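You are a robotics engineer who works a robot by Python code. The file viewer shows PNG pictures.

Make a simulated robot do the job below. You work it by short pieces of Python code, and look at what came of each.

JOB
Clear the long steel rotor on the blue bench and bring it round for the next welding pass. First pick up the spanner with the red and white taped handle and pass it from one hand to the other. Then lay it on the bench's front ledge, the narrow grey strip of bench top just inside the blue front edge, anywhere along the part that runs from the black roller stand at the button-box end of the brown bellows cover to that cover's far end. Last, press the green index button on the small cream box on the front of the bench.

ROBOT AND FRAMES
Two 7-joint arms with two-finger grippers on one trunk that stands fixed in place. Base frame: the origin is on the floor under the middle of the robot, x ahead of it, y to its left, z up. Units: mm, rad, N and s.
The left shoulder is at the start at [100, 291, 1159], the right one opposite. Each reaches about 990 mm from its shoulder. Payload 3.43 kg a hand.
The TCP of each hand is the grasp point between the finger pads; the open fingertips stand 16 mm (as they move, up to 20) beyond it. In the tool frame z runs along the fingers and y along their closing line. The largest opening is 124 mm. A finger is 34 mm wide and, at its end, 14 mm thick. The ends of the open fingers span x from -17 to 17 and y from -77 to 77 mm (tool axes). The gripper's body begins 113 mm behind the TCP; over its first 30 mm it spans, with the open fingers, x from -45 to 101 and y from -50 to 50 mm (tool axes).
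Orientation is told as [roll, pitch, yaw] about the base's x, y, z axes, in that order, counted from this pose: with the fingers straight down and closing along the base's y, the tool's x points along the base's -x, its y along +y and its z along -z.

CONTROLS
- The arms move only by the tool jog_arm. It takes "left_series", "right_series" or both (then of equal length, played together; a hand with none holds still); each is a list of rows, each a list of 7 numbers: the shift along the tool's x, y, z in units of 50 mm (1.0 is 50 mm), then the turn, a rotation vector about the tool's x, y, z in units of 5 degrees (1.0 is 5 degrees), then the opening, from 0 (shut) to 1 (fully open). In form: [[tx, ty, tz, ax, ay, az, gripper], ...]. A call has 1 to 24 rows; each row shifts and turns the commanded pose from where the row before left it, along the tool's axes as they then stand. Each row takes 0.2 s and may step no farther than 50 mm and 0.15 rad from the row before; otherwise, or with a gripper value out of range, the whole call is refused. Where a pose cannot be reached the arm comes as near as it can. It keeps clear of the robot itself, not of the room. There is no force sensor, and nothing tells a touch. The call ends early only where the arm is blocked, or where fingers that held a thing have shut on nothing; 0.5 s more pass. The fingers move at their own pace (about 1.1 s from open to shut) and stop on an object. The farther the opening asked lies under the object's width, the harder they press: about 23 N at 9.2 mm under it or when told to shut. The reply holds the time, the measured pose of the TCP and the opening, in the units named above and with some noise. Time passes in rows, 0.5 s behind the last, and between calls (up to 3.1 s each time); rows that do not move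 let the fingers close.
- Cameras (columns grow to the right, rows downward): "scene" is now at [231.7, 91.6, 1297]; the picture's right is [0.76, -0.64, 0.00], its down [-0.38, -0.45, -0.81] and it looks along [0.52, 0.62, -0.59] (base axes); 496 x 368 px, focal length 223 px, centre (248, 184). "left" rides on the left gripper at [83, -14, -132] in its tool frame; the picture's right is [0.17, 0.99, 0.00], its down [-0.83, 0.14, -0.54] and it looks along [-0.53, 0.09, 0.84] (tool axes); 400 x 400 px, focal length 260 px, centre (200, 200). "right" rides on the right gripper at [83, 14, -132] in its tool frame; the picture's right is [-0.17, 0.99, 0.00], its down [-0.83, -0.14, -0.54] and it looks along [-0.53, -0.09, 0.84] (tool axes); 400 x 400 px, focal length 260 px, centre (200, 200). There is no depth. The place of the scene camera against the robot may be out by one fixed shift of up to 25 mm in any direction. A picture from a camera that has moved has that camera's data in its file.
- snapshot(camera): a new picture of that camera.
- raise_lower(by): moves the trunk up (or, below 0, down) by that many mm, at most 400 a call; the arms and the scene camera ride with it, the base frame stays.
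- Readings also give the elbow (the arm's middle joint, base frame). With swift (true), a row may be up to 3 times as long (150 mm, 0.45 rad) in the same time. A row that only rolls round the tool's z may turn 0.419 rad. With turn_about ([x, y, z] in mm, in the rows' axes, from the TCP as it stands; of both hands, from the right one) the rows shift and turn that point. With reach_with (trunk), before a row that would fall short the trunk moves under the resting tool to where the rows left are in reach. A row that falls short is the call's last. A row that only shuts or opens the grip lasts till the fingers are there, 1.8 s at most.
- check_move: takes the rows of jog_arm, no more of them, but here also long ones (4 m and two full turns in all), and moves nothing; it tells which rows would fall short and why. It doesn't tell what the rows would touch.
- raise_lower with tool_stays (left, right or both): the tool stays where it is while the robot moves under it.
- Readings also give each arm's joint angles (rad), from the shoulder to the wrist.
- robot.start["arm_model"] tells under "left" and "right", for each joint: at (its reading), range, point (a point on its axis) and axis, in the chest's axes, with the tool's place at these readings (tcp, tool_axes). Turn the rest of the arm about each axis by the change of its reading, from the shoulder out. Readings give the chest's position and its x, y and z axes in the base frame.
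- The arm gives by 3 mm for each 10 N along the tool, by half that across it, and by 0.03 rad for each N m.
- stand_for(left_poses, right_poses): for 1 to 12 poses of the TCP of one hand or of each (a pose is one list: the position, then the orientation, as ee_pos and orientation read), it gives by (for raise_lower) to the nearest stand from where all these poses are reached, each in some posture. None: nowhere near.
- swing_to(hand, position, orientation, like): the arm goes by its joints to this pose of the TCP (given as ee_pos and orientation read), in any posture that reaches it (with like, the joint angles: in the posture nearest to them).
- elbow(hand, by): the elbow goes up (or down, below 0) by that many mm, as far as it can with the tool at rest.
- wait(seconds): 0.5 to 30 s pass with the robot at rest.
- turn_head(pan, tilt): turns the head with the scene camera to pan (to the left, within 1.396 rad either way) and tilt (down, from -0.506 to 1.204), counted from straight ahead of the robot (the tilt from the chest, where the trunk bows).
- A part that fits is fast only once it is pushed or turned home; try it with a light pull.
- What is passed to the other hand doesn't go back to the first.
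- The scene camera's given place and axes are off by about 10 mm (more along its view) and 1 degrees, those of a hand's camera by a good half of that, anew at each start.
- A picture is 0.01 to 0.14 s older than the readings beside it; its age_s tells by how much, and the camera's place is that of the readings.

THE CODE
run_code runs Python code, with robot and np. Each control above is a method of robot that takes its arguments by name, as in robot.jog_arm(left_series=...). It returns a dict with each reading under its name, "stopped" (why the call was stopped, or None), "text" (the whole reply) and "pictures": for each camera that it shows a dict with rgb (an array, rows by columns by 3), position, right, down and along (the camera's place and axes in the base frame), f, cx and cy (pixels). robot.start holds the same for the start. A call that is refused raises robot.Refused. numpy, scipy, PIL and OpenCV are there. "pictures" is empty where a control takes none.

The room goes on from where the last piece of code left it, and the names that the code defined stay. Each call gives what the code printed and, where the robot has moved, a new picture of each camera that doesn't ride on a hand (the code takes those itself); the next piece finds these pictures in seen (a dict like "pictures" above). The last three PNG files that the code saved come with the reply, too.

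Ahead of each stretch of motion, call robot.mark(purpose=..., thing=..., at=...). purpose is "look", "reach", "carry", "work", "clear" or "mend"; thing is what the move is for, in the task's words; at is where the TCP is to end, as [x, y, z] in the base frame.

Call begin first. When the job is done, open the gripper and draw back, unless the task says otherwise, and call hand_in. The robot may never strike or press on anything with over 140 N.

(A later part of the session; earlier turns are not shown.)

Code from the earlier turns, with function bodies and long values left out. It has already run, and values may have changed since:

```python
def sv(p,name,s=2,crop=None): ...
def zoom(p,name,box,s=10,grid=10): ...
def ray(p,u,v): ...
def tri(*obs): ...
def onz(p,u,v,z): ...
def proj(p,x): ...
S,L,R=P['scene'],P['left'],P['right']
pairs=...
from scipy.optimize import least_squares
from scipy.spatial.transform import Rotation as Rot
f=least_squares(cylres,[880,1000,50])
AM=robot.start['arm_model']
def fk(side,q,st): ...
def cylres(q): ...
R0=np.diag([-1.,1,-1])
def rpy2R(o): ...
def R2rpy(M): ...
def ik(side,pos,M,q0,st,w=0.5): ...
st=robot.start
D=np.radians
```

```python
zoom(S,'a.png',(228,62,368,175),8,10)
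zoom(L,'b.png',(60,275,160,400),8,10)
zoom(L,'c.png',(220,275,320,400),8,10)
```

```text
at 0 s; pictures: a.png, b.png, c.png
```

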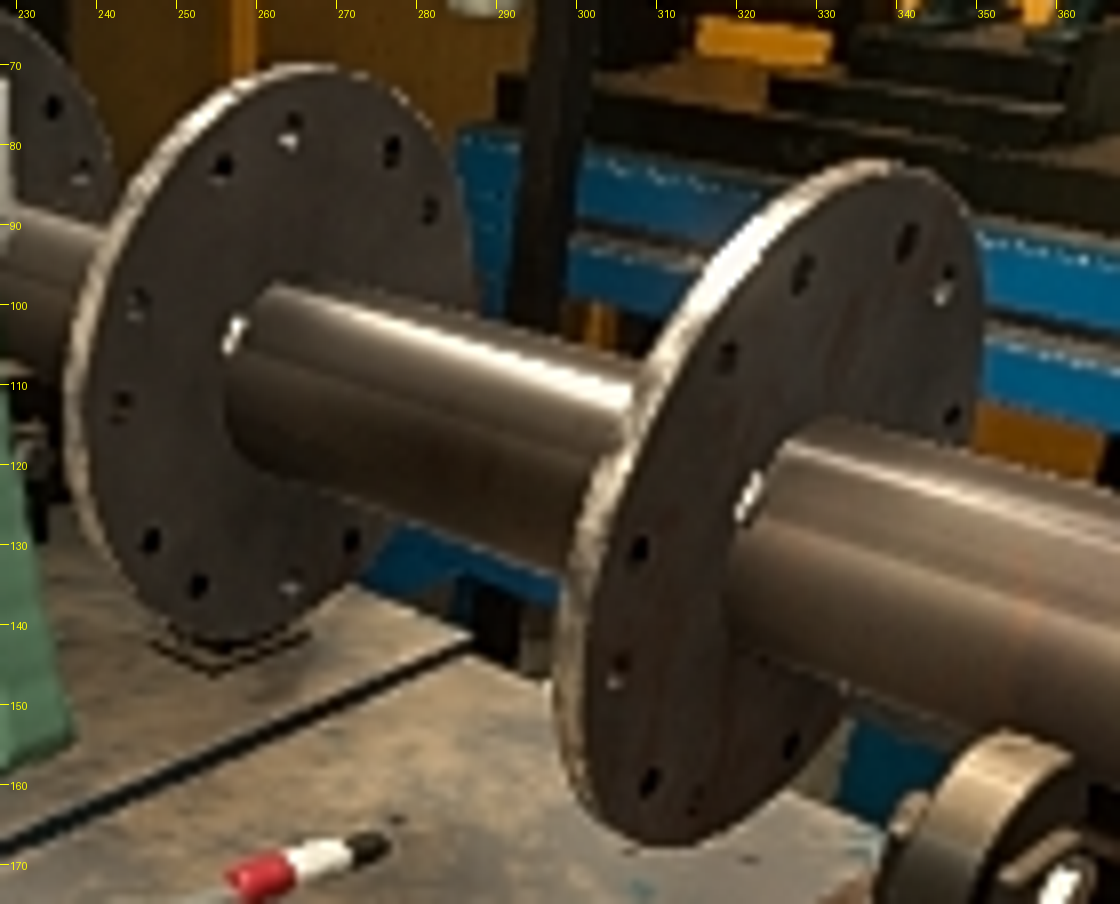

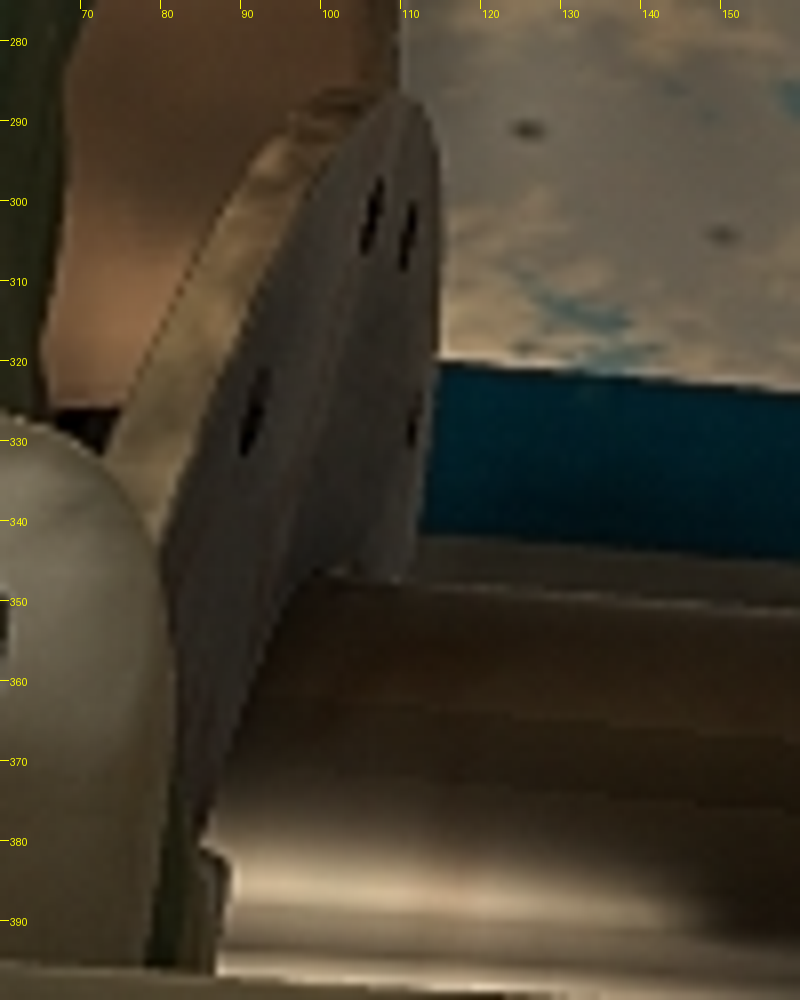

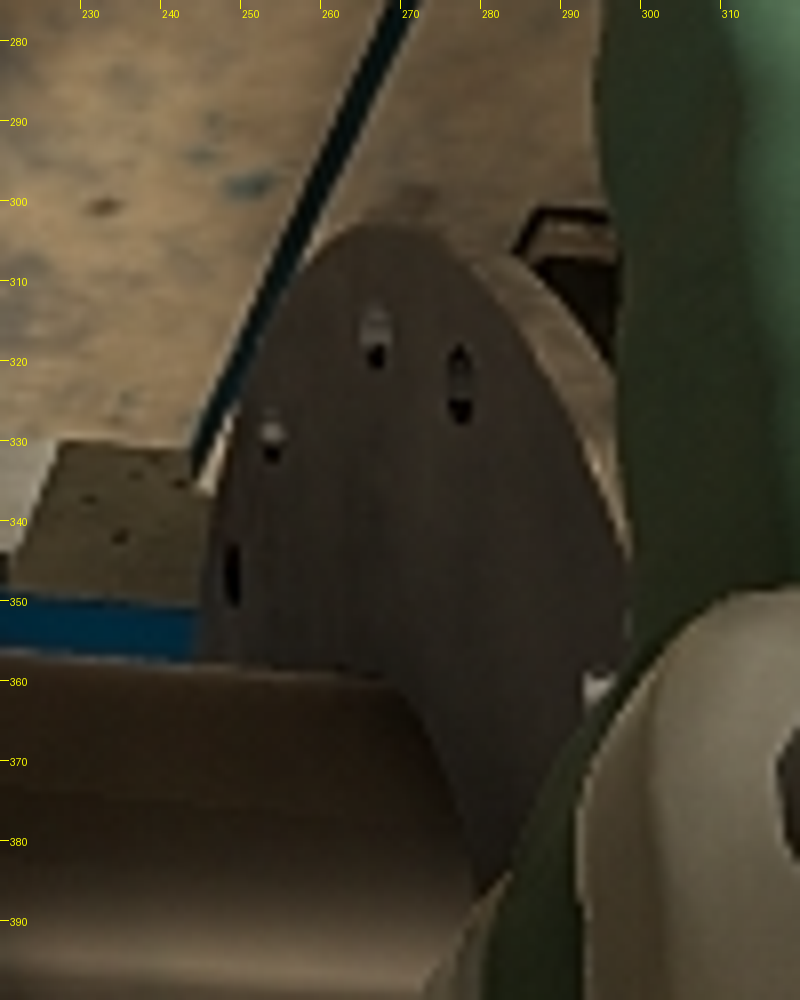

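```python
def ony(p,u,v,y):
    o,d=ray(p,u,v);return o+d*(y-o[1])/d[1]
sz=lambda x,y:(228+x/8,62+y/8)
bz=lambda x,y:(60+x/8,275+y/8)
cz=lambda x,y:(220+x/8,275+y/8)
obs=[(S,sz(*a),0) for a in [(320,68),(240,110),(160,195),(100,310),(82,420),(100,530),(160,620),(230,642),(320,605),(478,280),(455,160),(400,92)]]
obs+=[(L,cz(*a),0) for a in [(390,224),(300,272),(240,400),(203,600),(480,275),(570,415),(625,560)]]
obs+=[(S,sz(*a),1) for a in [(900,166),(800,210),(700,320),(625,470),(588,620),(590,770),(680,846),(780,795),(975,420),(980,260)]]
obs+=[(L,bz(*a),2) for a in [(400,94),(320,180),(240,330),(165,525),(440,200),(430,450)]]
def res(q):
    return [np.linalg.norm(ony(p,*a,q[3+i])[[0,2]]-q[:2])-q[2] for p,a,i in obs]
f=least_squares(res,[800,1050,130,672,425,440]);print(f.x.round(1),f.fun.round(1))
for a,b in [((198,586),(376,338)),((151,541),(460,385)),((290,585),(273,433)),((351,540),(233,574))]: print(tri((S,*sz(*a)),(L,*cz(*b))))
for u,v in [sz(275,284),sz(230,390),sz(250,455),sz(320,490)]: print(ony(S,u,v,f.x[3]).round(),np.linalg.norm(ony(S,u,v,f.x[3])[[0,2]]-f.x[:2]).round())
# gripper outline, in the left tool frame (from the scene camera)
tp=np.array(st['left_ee_pos'])
g=lambda x,y:(145+x/7,20+y/7)
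for nm,a in {'tipR':(560,975),'tipR2':(648,940),'tipL':(325,830),'tipL2':(408,812)}.items(): print(nm,onz(S,*g(*a),tp[2]-16)-tp)
for y in [-50,-60,-70,-80]: print(y,[(ony(S,*g(*a),tp[1]+y)-tp).round() for a in [(482,399),(573,384),(490,510),(578,491)]])
for a in [(300,250),(530,250),(262,150),(543,150),(238,30),(540,30)]:
    o,d=ray(S,*g(*a)); t=(tp-o)[:2]@d[:2]/(d[:2]@d[:2]); x=o+t*d-tp; print(a,np.linalg.norm(x[:2]).round(),x[2].round())
```

```text
[ 802.9 1040.3  122.5  673.9  414.9  431.7] [ 1.8 -2.6 -3.4  0.1  0.9  0.7  3.6  4.4 -0.3 -1.8 -0.5  0.1  2.3  2.6
  1.6 -2.   2.   1.  -0.6  4.9  4.1  3.1 -1.3 -6.7 -7.1 -3.   0.2 -3.5
 -0.3  0.8  0.1  1.1 -0.8 -2.9  1.6]
(array([743.9, 672.6, 954.5]), [0.0, 0.0])
(array([714.6, 672. , 983.6]), [0.9, 0.9])
(array([802.8, 671.8, 938.7]), [0.2, 0.2])
(array([843.5, 672.4, 949.1]), [1.4, 1.4])
[ 787.  674. 1082.] 44.0
[ 762.  674. 1041.] 41.0
[ 775.  674. 1009.] 42.0
[822. 674. 981.] 62.0
tipR [ -5.  -64.1 -16. ]
tipR2 [ 30.9 -63.9 -16. ]
tipL [ -9.5  82.4 -16. ]
tipL2 [ 23.   76.4 -16. ]
-50 [array([ -8., -50., 152.]), array([ 22., -50., 152.]), array([ -8., -50., 124.]), array([ 22., -50., 124.])]
-60 [array([-14., -60., 154.]), array([ 15., -60., 154.]), array([-14., -60., 127.]), array([ 15., -60., 127.])]
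-70 [array([-20., -70., 156.]), array([  8., -70., 156.]), array([-20., -70., 130.]), array([  8., -70., 130.])]
-80 [array([-26., -80., 158.]), array([  1., -80., 158.]), array([-27., -80., 133.]), array([  1., -80., 133.])]
(300, 250) 25.0 182.0
(530, 250) 37.0 181.0
(262, 150) 31.0 205.0
(543, 150) 42.0 204.0
(238, 30) 33.0 230.0
(540, 30) 43.0 230.0
at 0 s; pictures: none, as the robot has not moved
```

```python
zoom(L,'a.png',(265,170,335,260),10,10)
zoom(R,'b.png',(45,170,115,260),10,10)
zoom(S,'c.png',(385,210,496,295),9,10)
def toolray(p,side,st,u,v):
    M=rpy2R(st[side+'_orientation']);o,d=ray(p,u,v)
    return M.T@(o-np.array(st[side+'_ee_pos'])),M.T@d
def toolx(p,side,st,u,v,x):
    o,d=toolray(p,side,st,u,v);return (o+d*(x-o[0])/d[0]).round(1)
```

```text
at 0 s; pictures: a.png, b.png, c.png
```

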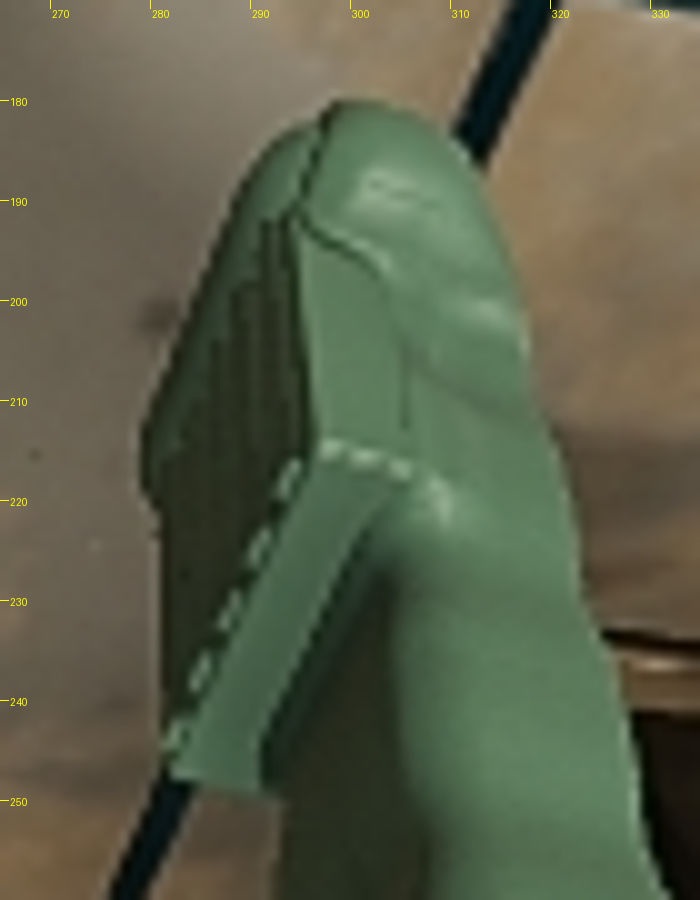

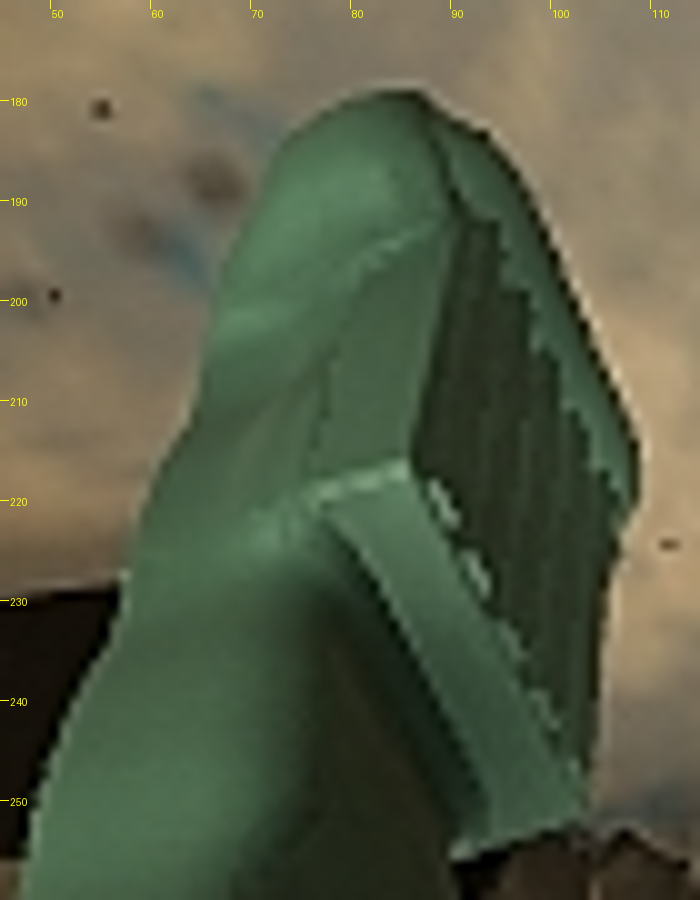

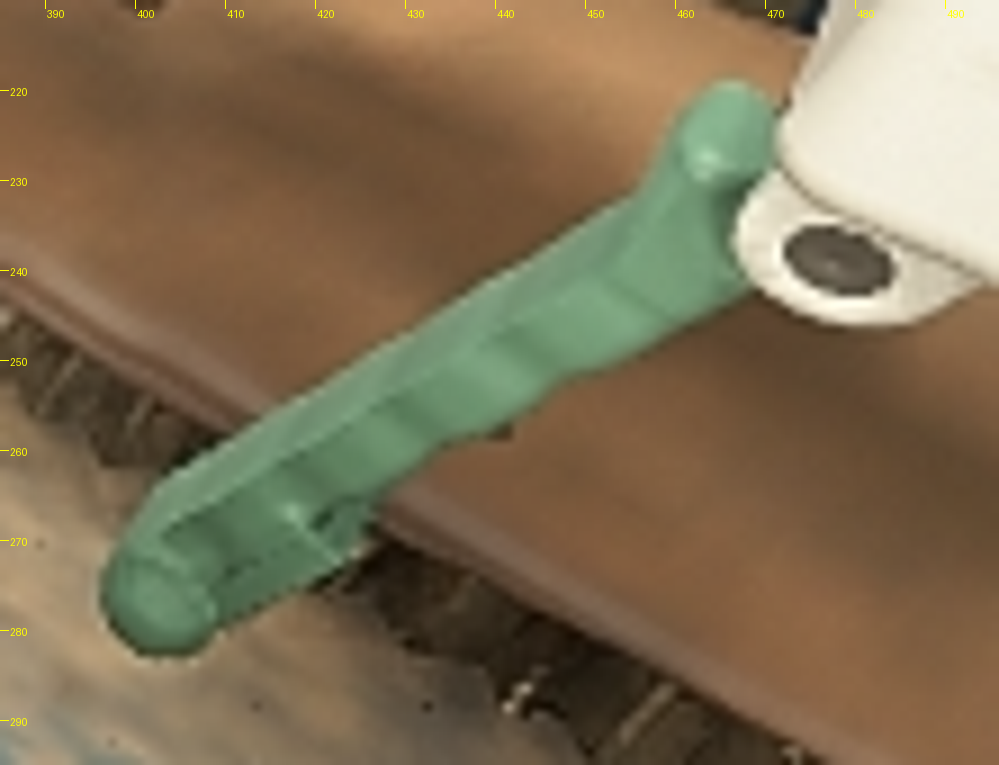

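```python
print([toolx(L,'left',st,*a) for a in [(296,214,14),(294.5,191,14),(281.5,247,-14),(281,221,-14),(304,189,10)]])
print([toolx(R,'right',st,*a) for a in [(86,216,14),(90.5,191,14),(104,251,-14),(106.5,224,-14),(81,189,10)]])
def ori(yaw,tilt,lean=0):
    return (Rot.from_euler('z',D(yaw))*Rot.from_euler('x',D(lean))*Rot.from_euler('y',-D(tilt))).as_matrix()@R0
def boxpts(x,y,z,n=7):
    return np.array(np.meshgrid(np.linspace(*x,n),np.linspace(*y,n),np.linspace(*z,n))).reshape(3,-1).T
def handpts(w=40):
    a=np.linspace(0,2*np.pi,20)
    return np.vstack([boxpts((-45,101),(-50,50),(-143,-113),9),boxpts((-28,28),(-52,52),(-165,-143)),boxpts((60,112),(-35,35),(-170,-113)),
      boxpts((-17,17),(w/2,w/2+14),(-20,19),5),boxpts((-17,17),(-w/2-14,-w/2),(-20,19),5),boxpts((-14,14),(-50,50),(-113,-80),5),boxpts((-14,14),(-w/2-22,w/2+22),(-80,-20),5)]+
      [np.c_[48*np.cos(a),48*np.sin(a),a*0+z] for z in np.arange(-330,-140,15)])
def clear(pos,M,w=40):
    X=pos+handpts(w)@M.T
    r=np.hypot(X[:,0]-803,X[:,2]-1040);out=[(r-42).min()]
    for y in [681,423,165,-93]:
        out.append(np.hypot(np.maximum(r-123,0),np.maximum(abs(X[:,1]-y)-8,0)).min())
    return np.round(out)
for t in [20,25,30,35,40]:
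    for le in [0,5,10]:
        print(t,le,clear(np.array([736,621,830]),ori(-10,t,le))[:3],ik('left',np.array([736,621,830]),ori(-10,t,le),st['left_joint angles'],st))
print('handover')
for y in [100,200,300]:
    print(y,ik('left',np.array([570,y,950]),ori(-90,35),st['left_joint angles'],st),ik('right',np.array([570,y-50,950]),ori(-90,-20),st['right_joint angles'],st))
print('place',ik('right',np.array([600,0,835]),ori(-90,-20),st['right_joint angles'],st))
print('button',ik('left',np.array([484,535,808]),ori(0,33),st['left_joint angles'],st))
```

```text
[array([ 14. ,  46.4, -26.7]), array([14. , 53.5, -1.8]), array([-14. ,  50.2, -20.3]), array([-14. ,  57.1,   6.3]), array([10. , 65.4, 10.7])]
[array([ 14. , -58.8, -21.3]), array([ 14. , -66.9,   7.1]), array([-14. , -60.3, -18.6]), array([-14. , -67.6,   9.2]), array([ 10. , -80.3,  20.1])]
20 0 [ 44.   0. 140.] (array([-0.57,  2.32,  0.49,  1.08, -0.55,  0.51,  1.91]), np.float64(0.0), array([ 364.,  563., 1237.]))
20 5 [ 46.   6. 129.] (array([-0.53,  2.33,  0.46,  1.15, -0.57,  0.39,  1.92]), np.float64(0.0), array([ 363.,  560., 1246.]))
20 10 [ 46.  17. 117.] (array([-0.51,  2.35,  0.44,  1.22, -0.58,  0.27,  1.93]), np.float64(0.0), array([ 365.,  556., 1254.]))
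25 0 [ 57.   0. 142.] (array([-0.54,  2.25,  0.5 ,  1.17, -0.49,  0.41,  1.91]), np.float64(0.0), array([ 343.,  582., 1236.]))
25 5 [ 57.   5. 132.] (array([-0.51,  2.26,  0.47,  1.24, -0.5 ,  0.29,  1.91]), np.float64(0.0), array([ 343.,  579., 1245.]))
25 10 [ 57.  18. 120.] (array([-0.48,  2.28,  0.44,  1.3 , -0.51,  0.18,  1.92]), np.float64(0.0), array([ 345.,  574., 1252.]))
30 0 [ 69.   0. 144.] (array([-0.52,  2.18,  0.5 ,  1.25, -0.41,  0.33,  1.9 ]), np.float64(0.0), array([ 323.,  598., 1232.]))
30 5 [ 68.   6. 134.] (array([-0.49,  2.2 ,  0.47,  1.31, -0.42,  0.21,  1.89]), np.float64(0.0), array([ 324.,  595., 1240.]))
30 10 [ 69.  17. 123.] (array([-0.47,  2.22,  0.44,  1.37, -0.43,  0.1 ,  1.89]), np.float64(0.0), array([ 327.,  591., 1247.]))
35 0 [ 81.   0. 146.] (array([-0.51,  2.12,  0.5 ,  1.31, -0.32,  0.25,  1.89]), np.float64(0.0), array([ 305.,  612., 1226.]))
35 5 [ 80.   7. 137.] (array([-0.48,  2.13,  0.46,  1.37, -0.33,  0.15,  1.87]), np.float64(0.0), array([ 306.,  609., 1233.]))
35 10 [ 80.  19. 127.] (array([-0.46,  2.15,  0.43,  1.42, -0.34,  0.04,  1.86]), np.float64(0.0), array([ 310.,  605., 1240.]))
40 0 [ 92.  11. 149.] (array([-0.51,  2.06,  0.49,  1.36, -0.23,  0.19,  1.87]), np.float64(0.0), array([ 289.,  623., 1218.]))
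40 5 [ 91.  12. 141.] (array([-0.48,  2.08,  0.46,  1.41, -0.24,  0.09,  1.84]), np.float64(0.0), array([ 291.,  621., 1225.]))
40 10 [ 91.  19. 133.] (array([-0.46,  2.1 ,  0.43,  1.46, -0.24, -0.02,  1.81]), np.float64(0.0), array([ 294.,  618., 1231.]))
handover
100 (array([-0.36,  2.56,  0.83,  1.93, -0.4 ,  0.45,  1.51]), np.float64(0.0), array([ 389.,  483., 1330.])) (array([ 2.47,  0.17, -1.68,  1.6 , -1.14,  0.31, -1.61]), np.float64(0.0), array([ 470., -325., 1262.]))
200 (array([-0.27,  2.38,  0.7 ,  1.93, -0.45,  0.57,  1.32]), np.float64(0.0), array([ 342.,  542., 1325.])) (array([ 2.44, -0.09, -1.65,  1.33, -1.17,  0.31, -1.63]), np.float64(0.0), array([ 468., -224., 1253.]))
300 (array([-0.17,  2.25,  0.55,  1.85, -0.53,  0.72,  1.1 ]), np.float64(0.0), array([ 300.,  580., 1319.])) (array([ 2.51, -0.4 , -1.8 ,  0.94, -1.07,  0.5 , -1.63]), np.float64(0.0), array([ 426., -111., 1260.]))
place (array([ 2.29,  0.26, -1.8 ,  1.56, -1.03,  0.19, -1.79]), np.float64(0.0), array([ 479., -358., 1191.]))
button (array([ 0.52,  1.91, -0.55,  2.25, -0.33, -0.38,  2.  ]), np.float64(0.0), array([ 138.,  660., 1266.]))
at 0 s; pictures: none, as the robot has not moved
```

```python
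from scipy.spatial.transform import Slerp
from scipy.interpolate import PchipInterpolator
ST=robot.start
CMD={s:(np.array(ST[s+'_ee_pos']),rpy2R(ST[s+'_orientation']),124.) for s in ['left','right']}
def path(side,wps,n,ease=True):
    W=[CMD[side]]+[(np.array(p,float),M,w) for p,M,w in wps]
    d=[0]
    for a,b in zip(W,W[1:]): d.append(d[-1]+max(np.linalg.norm(a[0]-b[0]),200*Rot.from_matrix(a[1].T@b[1]).magnitude(),1))
    d=np.array(d)/d[-1]
    fp=PchipInterpolator(d,[w[0] for w in W]);fr=Slerp(d,Rot.from_matrix([w[1] for w in W]))
    v=np.minimum(np.minimum(np.arange(n)+.8,np.arange(n)[::-1]+.6),2.5) if ease else np.ones(n)
    s=np.clip(np.cumsum(v)/v.sum(),0,1)
    return [(fp(t),fr(t).as_matrix(),float(np.interp(t,d,[w[2] for w in W]))) for t in s]
def rows(side,pp):
    p,M,_=CMD[side];out=[]
    for q,N,w in pp:
        out.append([*(M.T@(q-p)/50),*(Rot.from_matrix(M.T@N).as_rotvec()/D(5)),min(1,max(0,w/124))]);p,M=q,N
    return [[float(x) for x in r] for r in out]
def go(check=False,**pp):
    global ST
    kw={s+'_series':rows(s,p) for s,p in pp.items()}
    if check:
        for k,r in kw.items():
            r=np.array(r);print(k,'max step',(np.linalg.norm(r[:,:3],axis=1).max()*50).round(1),(np.linalg.norm(r[:,3:6],axis=1).max()*D(5)).round(3))
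        r=robot.check_move(**kw);print(r['text']);return r
    r=robot.jog_arm(**kw);ST=r
    for s,p in pp.items():
        CMD[s]=p[-1]
        print(s,'err',(np.array(r[s+'_ee_pos'])-p[-1][0]).round(1),Rot.from_matrix(rpy2R(r[s+'_orientation'])@p[-1][1].T).as_rotvec().round(3))
    print(r['stopped']);print(r['text']);return r
def snap(c): return robot.snapshot(camera=c)['pictures'][c]
pp=path('left',[([668,612,900],ori(-7,25,7),50)],11)
print([clear(*p).min() for p in pp])
r=go(True,left=pp)
```

```text
[np.float64(179.0), np.float64(166.0), np.float64(150.0), np.float64(132.0), np.float64(112.0), np.float64(94.0), np.float64(78.0), np.float64(61.0), np.float64(44.0), np.float64(33.0), np.float64(30.0)]
left_series max step 29.7 0.053
every row is in reach
at 0 s; pictures: scene
```

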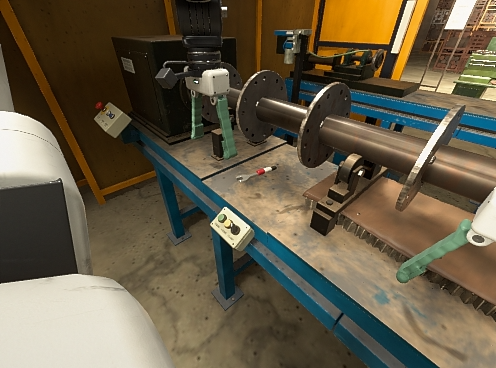

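```python
robot.mark(purpose='reach',thing='spanner with the red and white taped handle',at=[738,621,832])
pp=path('left',[([668,615,892],ori(-7,25,7),50)],11)
r=go(left=pp);st1=ST
L1=snap('left');S1=snap('scene')
zoom(L1,'a.png',(0,0,400,400),3,20);zoom(S1,'b.png',(170,60,320,210),7,10)
```

```text
left err [ 0.8  0.4 -0.3] [ 0.001  0.006 -0.002]
None
t: 2.6
left_ee_pos: [668.8, 615.4, 891.7]
left_orientation: [0.135, -0.427, -0.181]
left_width: 51.4
left_joint angles: [-0.152, 2.15, 0.318, 1.576, -0.654, 0.141, 1.953]
left_elbow: [274.0, 608.5, 1297.2]
right_ee_pos: [513.0, 17.8, 1002.3]
right_orientation: [0.0, -0.001, -0.001]
right_width: 124.2
right_joint angles: [2.827, -0.024, -1.89, 1.658, -1.175, 0.611, -3.009]
right_elbow: [411.6, -251.5, 1379.3]
left joints allow a turn about the tool's z of: [5.236, -1.222]
trunk travel left (down, up): [-310.0, 281.0]
chest position: [83.4, 0.6, 1171.0]
chest axes: [[0.8175, 0.0, -0.5759], [0.0, 1.0, 0.0], [0.5759, 0.0001, 0.8175]]
head pan, tilt: [0.871, 0.632]
at 3 s; pictures: scene, a.png, b.png
```

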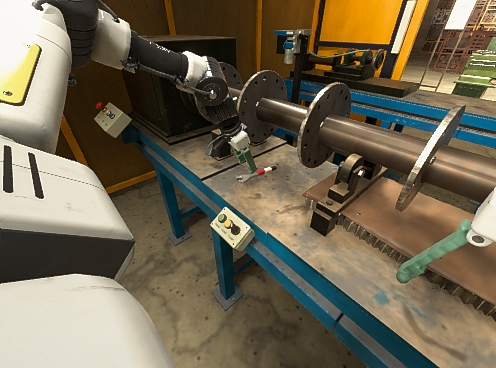

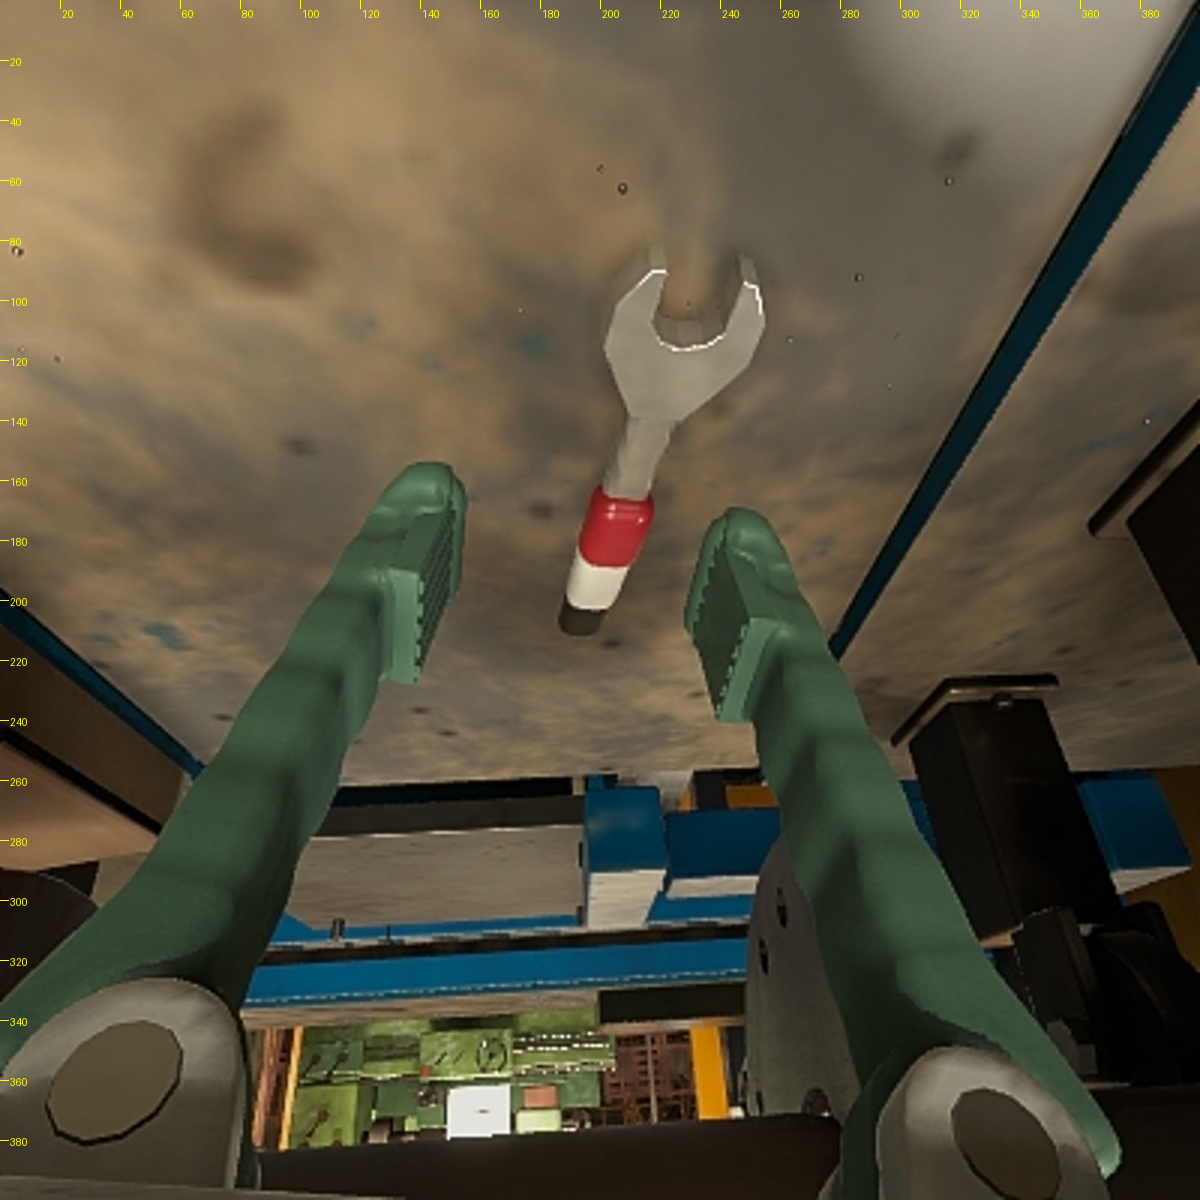

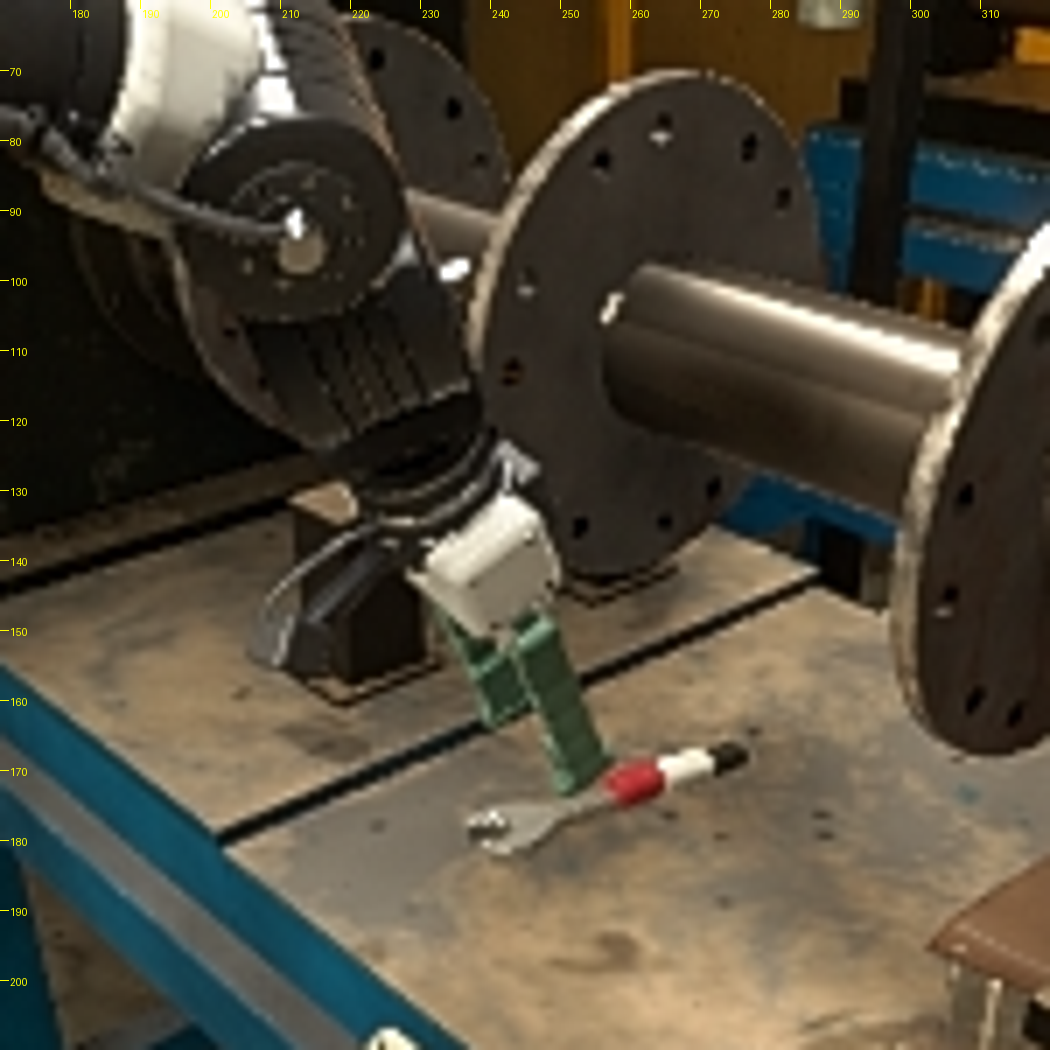

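```python
zoom(L1,'a.png',(110,140,280,250),7,10);zoom(L1,'b.png',(160,40,330,150),7,10);zoom(L,'c.png',(45,140,115,235),10,10)
```

```text
at 3 s; pictures: a.png, b.png, c.png
```

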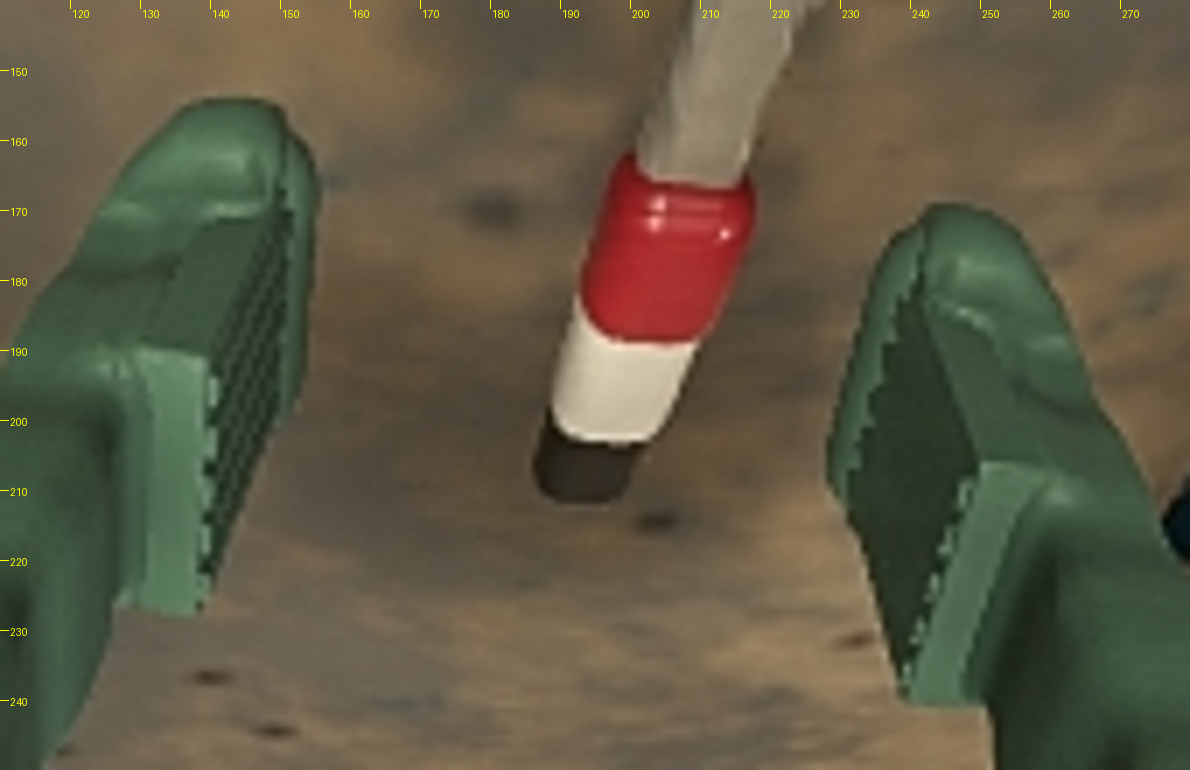

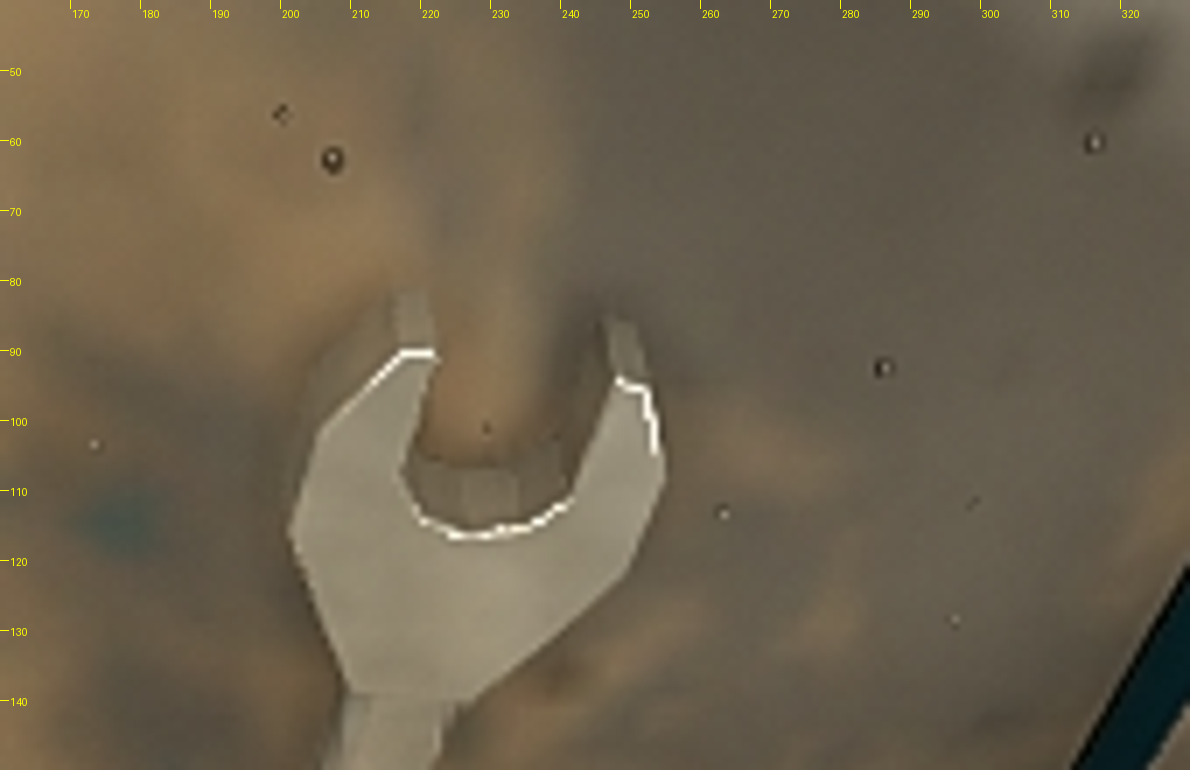

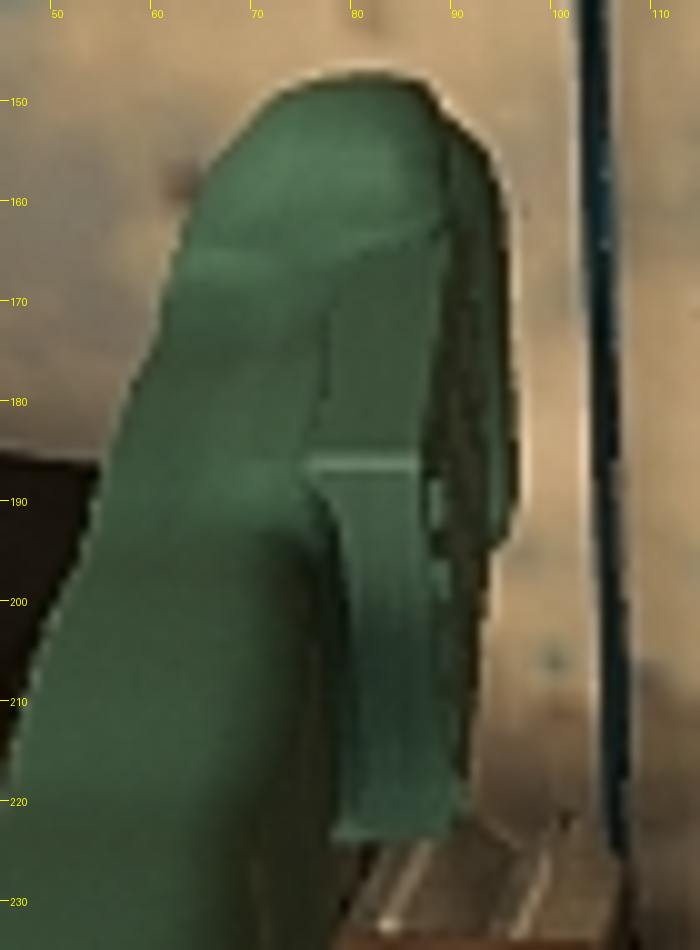

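```python
zoom(R,'a.png',(285,135,355,235),10,10);zoom(L,'b.png',(110,150,290,320),6,10);zoom(S,'c.png',(250,150,330,240),12,10)
```

```text
at 3 s; pictures: a.png, b.png, c.png
```

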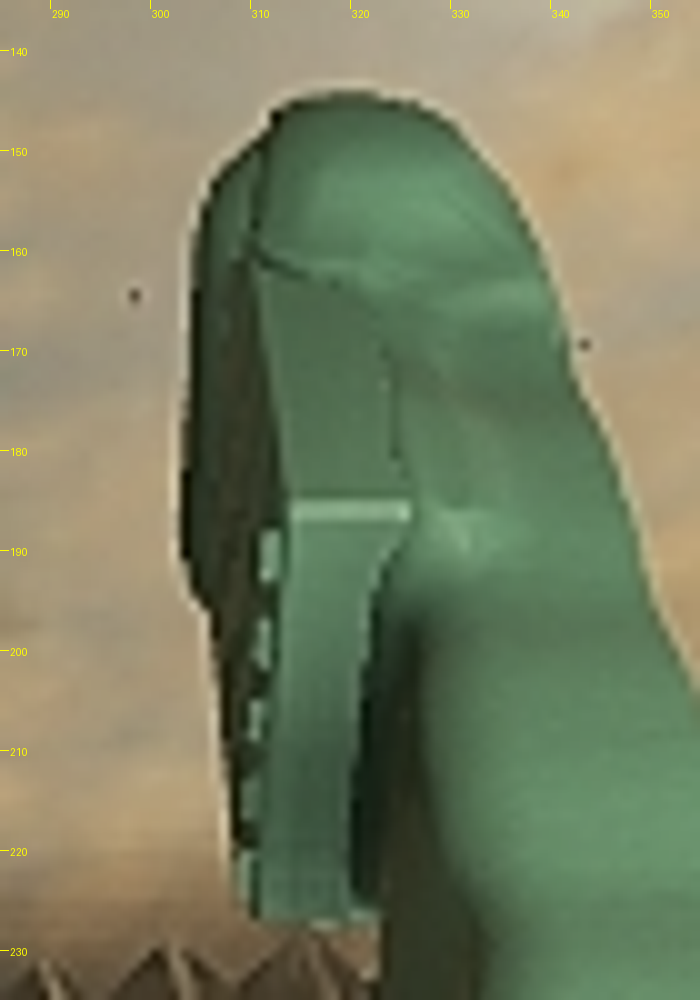

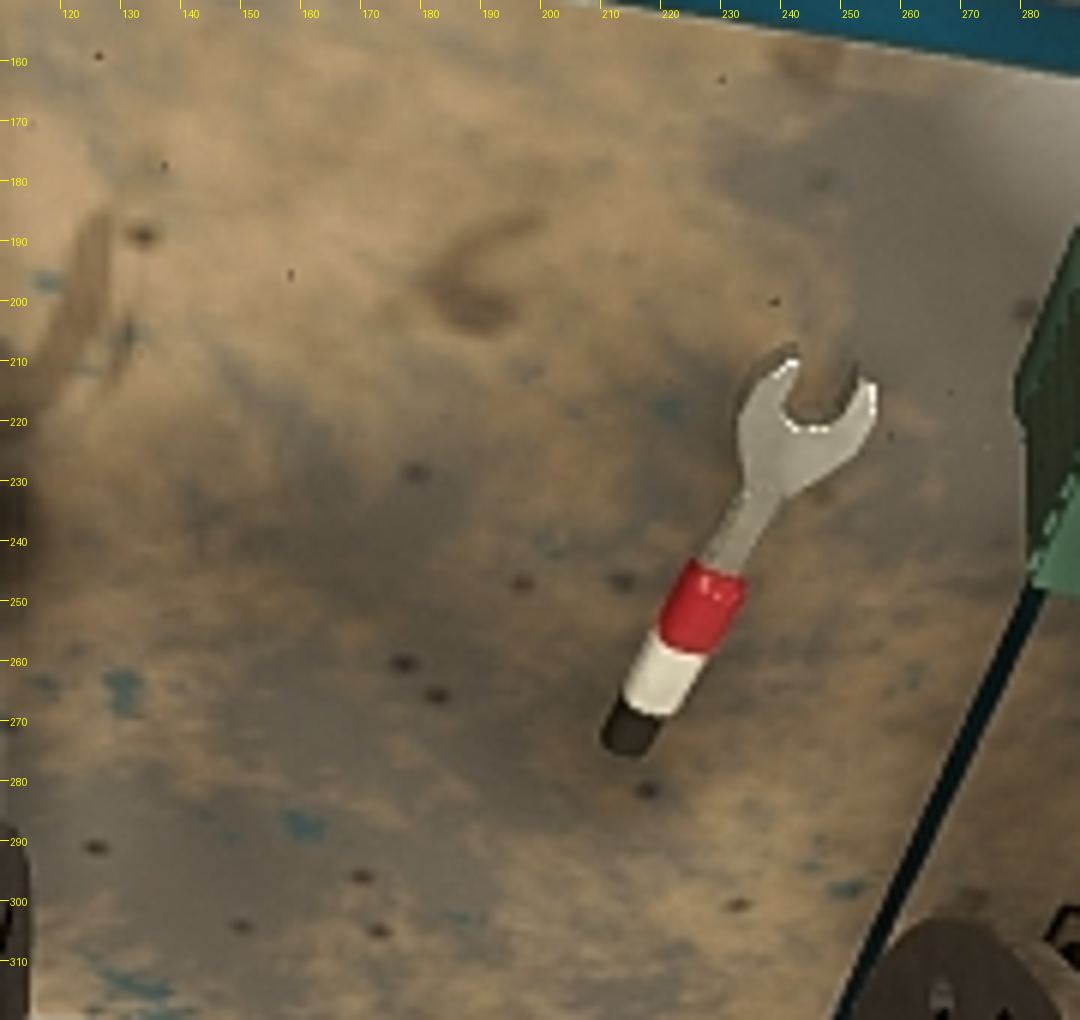

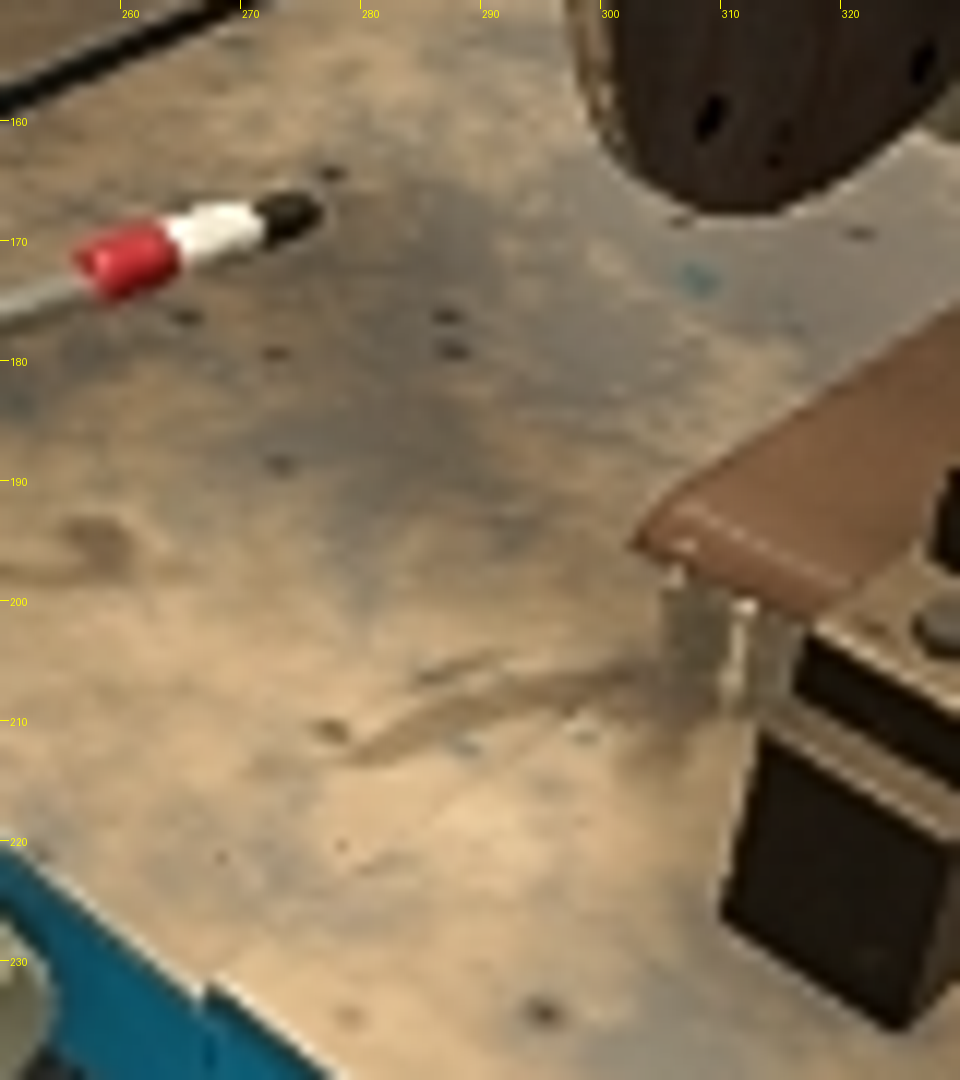

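```python
V={'S':(S,'S',st),'L':(L,'L',st),'R':(R,'R',st),'L1':(L1,'L',st1)}
F={ # name:(plane,{view:uv})
'spot1':(0,{'S':(277.6,164.5),'L':(217.8,281.6),'L1':(203.7,214.4)}),
'spot2':(0,{'S':(265.5,176.3),'L':(213.8,246.8),'L1':(180.3,170)}),
'spot3':(0,{'S':(273,179.4),'L':(197,247.1)}),
'spot4':(0,{'S':(273.4,188.6),'L':(179.2,228.6),'L1':(99.3,148.5)}),
'spot5':(0,{'S':(287.2,176.3),'L':(182.8,265.8)}),
'spot6':(0,{'S':(287.8,179.1),'L':(177.2,260.5)}),
'spot7':(0,{'S':(277.6,210.8),'L':(133.7,189.2)}),
'spot8':(0,{'S':(306.7,168.4),'L':(170.2,296),'L1':(140,236.6)}),
'spot9':(0,{'L':(173.2,305),'L1':(149,244.3)}),
'spot10':(0,{'S':(321.6,169.4),'L':(126,291.1),'L1':(74.3,239)}),
'spot11':(0,{'L':(233,300.8),'L1':(232.5,231.3)}),
'b1':(0,{'L':(239,200.2),'L1':(207.5,62.6)}),'b2':(0,{'L':(268.5,215.4),'L1':(286.2,92.4)}),'b3':(0,{'L':(258.5,222.6),'L1':(263.4,113.1)}),
'b4':(0,{'L':(158.5,195.7),'L1':(5.7,83.5)}),'b5':(0,{'L':(126.4,159.3),'S':(268.5,221.4)}),
'spot12':(0,{'S':(224,177.7),'L1':(318.3,51)}),
'jaw1':(None,{'S':(240.3,181),'L':(242.3,210.3),'L1':(219.8,90.3)}),'jaw2':(None,{'L':(254.7,214),'L1':(250.2,94.7)}),
'hB1':(None,{'S':sz(198,586),'L':cz(376,338),'L1':(260.5,302.5)}),
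'q1':(1,{'S':(443.5,327),'R':(194,195.5)}),'q2':(1,{'S':(321.7,269),'R':(368.5,123)}),'q3':(1,{'S':(363.5,282.3),'R':(298.4,164.4)}),'q4':(1,{'S':(397.5,292.3),'R':(277.7,213.3)}),
'rivet':(None,{'S':(358.3,214),'R':(376,261.7)}),
}
del F['hB1'],F['q4']
for k in ['green','yellow','s1','s2','s3','s4']: F[k]=(None,{'S':pairs[k][0],'L':pairs[k][1]})
# finger corners: view, hand, set, corner, sign, uv
FG=[('L','left',0,'A',1,(296.3,214.6)),('L','left',0,'B',1,(294.7,191)),('L','left',0,'C',1,(281.8,247.5)),('L','left',0,'A',-1,(87,186.2)),('L','left',0,'B',-1,(89.8,162)),('L','left',0,'C',-1,(90.3,224)),
('R','right',0,'A',-1,(86,216.6)),('R','right',0,'B',-1,(90.5,191)),('R','right',0,'C',-1,(104,251.3)),('R','right',0,'A',1,(314,186)),('R','right',0,'B',1,(310.3,160.5)),('R','right',0,'C',1,(310.8,227)),
('L1','left',1,'A',1,(250,206)),('L1','left',1,'B',1,(241.6,181.7)),('L1','left',1,'C',1,(239.8,240.3)),('L1','left',1,'A',-1,(139.4,191)),('L1','left',1,'B',-1,(149.3,168.8)),('L1','left',1,'C',-1,(137.8,227.6))]
def cor(p,d):
    B=np.array([p['right'],p['down'],p['along']]).T;B2=B@Rot.from_rotvec(d[3:]).as_matrix()
    q=dict(p);q['position']=p['position']+B@d[:3];q['right'],q['down'],q['along']=B2.T;return q
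def bundle():
    names=list(F);vs=list(V)
    x0=np.r_[np.zeros(18),810,815,15,55,-20,63,7,26,-18,26,10,np.zeros(6*len(vs)),np.concatenate([tri(*[(V[v][0],*a) for v,a in F[n][1].items()])[0] for n in names])]
    def res(x):
        dc=dict(zip('SLR',x[:18].reshape(3,6)));dv=x[29:29+6*len(vs)].reshape(-1,6);X=x[29+6*len(vs):].reshape(-1,3)
        C={v:cor(V[v][0],dc[V[v][1]]+dv[i]) for i,v in enumerate(vs)};o=[]
        for n,P_ in zip(names,X):
            for v,a in F[n][1].items(): o+=list((proj(C[v],P_)-a)/.4)
            if F[n][0] is not None:o.append((P_[2]-x[18+F[n][0]])/.5)
        for v,h,s,c,sg,a in FG:
            yA,zA,yB,zB=x[21+4*s:25+4*s];t={'A':[x[20],sg*yA,zA],'B':[x[20],sg*yB,zB],'C':[-x[20],sg*yA,zA]}[c]
            s_=V[v][2];o+=list((proj(C[v],np.array(s_[h+'_ee_pos'])+rpy2R(s_[h+'_orientation'])@t)-a)/.7)
        o+=list((proj(C['S'],np.array(st['right_ee_pos'])+rpy2R(st['right_orientation'])@[11,70,9])-[403,277])/1.5)
        o+=[(x[20]-15)/1.5,(x[23]-63)/1.5,(x[24]-7)/2,(np.hypot(x[21]-x[23],x[22]-x[24])-np.hypot(x[25]-x[27],x[26]-x[28]))/.3]
        o+=list(dc['S']/[12,12,15,.015,.015,.015])+list(dc['L']/[4,4,5,.008,.008,.008])+list(dc['R']/[4,4,5,.008,.008,.008])+list((dv/[.4,.4,.4,.0015,.0015,.0015]).ravel())
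        return np.array(o)
    f=least_squares(res,x0,loss='soft_l1',x_scale='jac');x=f.x
    sd=np.sqrt(np.diag(np.linalg.inv(f.jac.T@f.jac)))
    np.set_printoptions(suppress=True,precision=3,linewidth=150)
    print('cams',x[:18].reshape(3,6),'z',x[18:20],sd[18:20],'finger',x[20:29],'rms',f.fun.std(),abs(f.fun).max())
    return dict(zip('SLR',x[:18].reshape(3,6))),dict(zip(names,x[29+6*len(vs):].reshape(-1,3))),x[18:20]
DC,X,Z=bundle()
print({k:X[k].round(1) for k in ['jaw1','jaw2','green','yellow','s1','s2','s3','s4']})
Sc,Lc,L1c,Rc=cor(S,DC['S']),cor(L,DC['L']),cor(L1,DC['L']),cor(R,DC['R'])
for k,(a,b) in {'redtop0':((228.5,248.3),(208.5,172.5)),'rw':((223,258.3),(201.5,188.6)),'wb':((217.7,268.6),(195.7,202.8)),'end':((213.7,275.7),(192.7,211.7))}.items(): print(k,tri((Lc,*a),(L1c,*b)))
for k,(a,b) in {'red':((195,173.5),(215.6,176.5)),'white':((190.5,191),(207,194)),'black':((186.7,204),(200.8,206.5))}.items():
    A,B=onz(L1c,*a,Z[0]+7),onz(L1c,*b,Z[0]+7);print(k,(A+B)/2,np.linalg.norm(A-B))
for a,b in [((198,586),(376,338)),((151,541),(460,385)),((290,585),(273,433)),((351,540),(233,574))]: print(tri((Sc,*sz(*a)),(Lc,*cz(*b))))
```

```text
cams [[-17.957   8.773  -0.988   0.009   0.019   0.015]
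 [  3.959  -1.836  -6.512  -0.002   0.01    0.007]
 [  0.249   1.04    6.176   0.002  -0.003  -0.007]] z [796.828 811.827] [2.101 4.843] finger [ 12.497  56.565 -21.365  64.322   5.708  30.885 -16.364  29.918  11.782] rms 1.9679595576703504 23.995715441410326
{'jaw1': array([651.9, 639.6, 804.7]), 'jaw2': array([648.3, 660.4, 815.2]), 'green': array([492. , 543.4, 786.4]), 'yellow': array([491.2, 509.5, 786.6]), 's1': array([522.2, 564.7, 789.9]), 's2': array([522.1, 454.2, 791.3]), 's3': array([469.5, 454. , 758.2]), 's4': array([468.6, 563.8, 759.5])}
redtop0 (array([740.5, 634.1, 813.5]), [0.4, 0.4])
rw (array([767.7, 628.2, 815.1]), [0.1, 0.1])
wb (array([798.6, 622.9, 815. ]), [0.8, 0.8])
end (array([823.9, 619.4, 813. ]), [0.7, 0.7])
red [757.8  632.85 803.8 ] 24.02436263462574
white [792.45 626.55 803.8 ] 21.78302091079202
black [822.35 620.8  803.8 ] 20.130822139197434
(array([762.7, 690.7, 943. ]), [1.1, 1.1])
(array([731.5, 689.9, 973.6]), [0.3, 0.3])
(array([825.2, 689.8, 926.3]), [1.4, 1.4])
(array([868.4, 690.2, 937.1]), [0.1, 0.1])
at 3 s; pictures: none, as the robot has not moved
```

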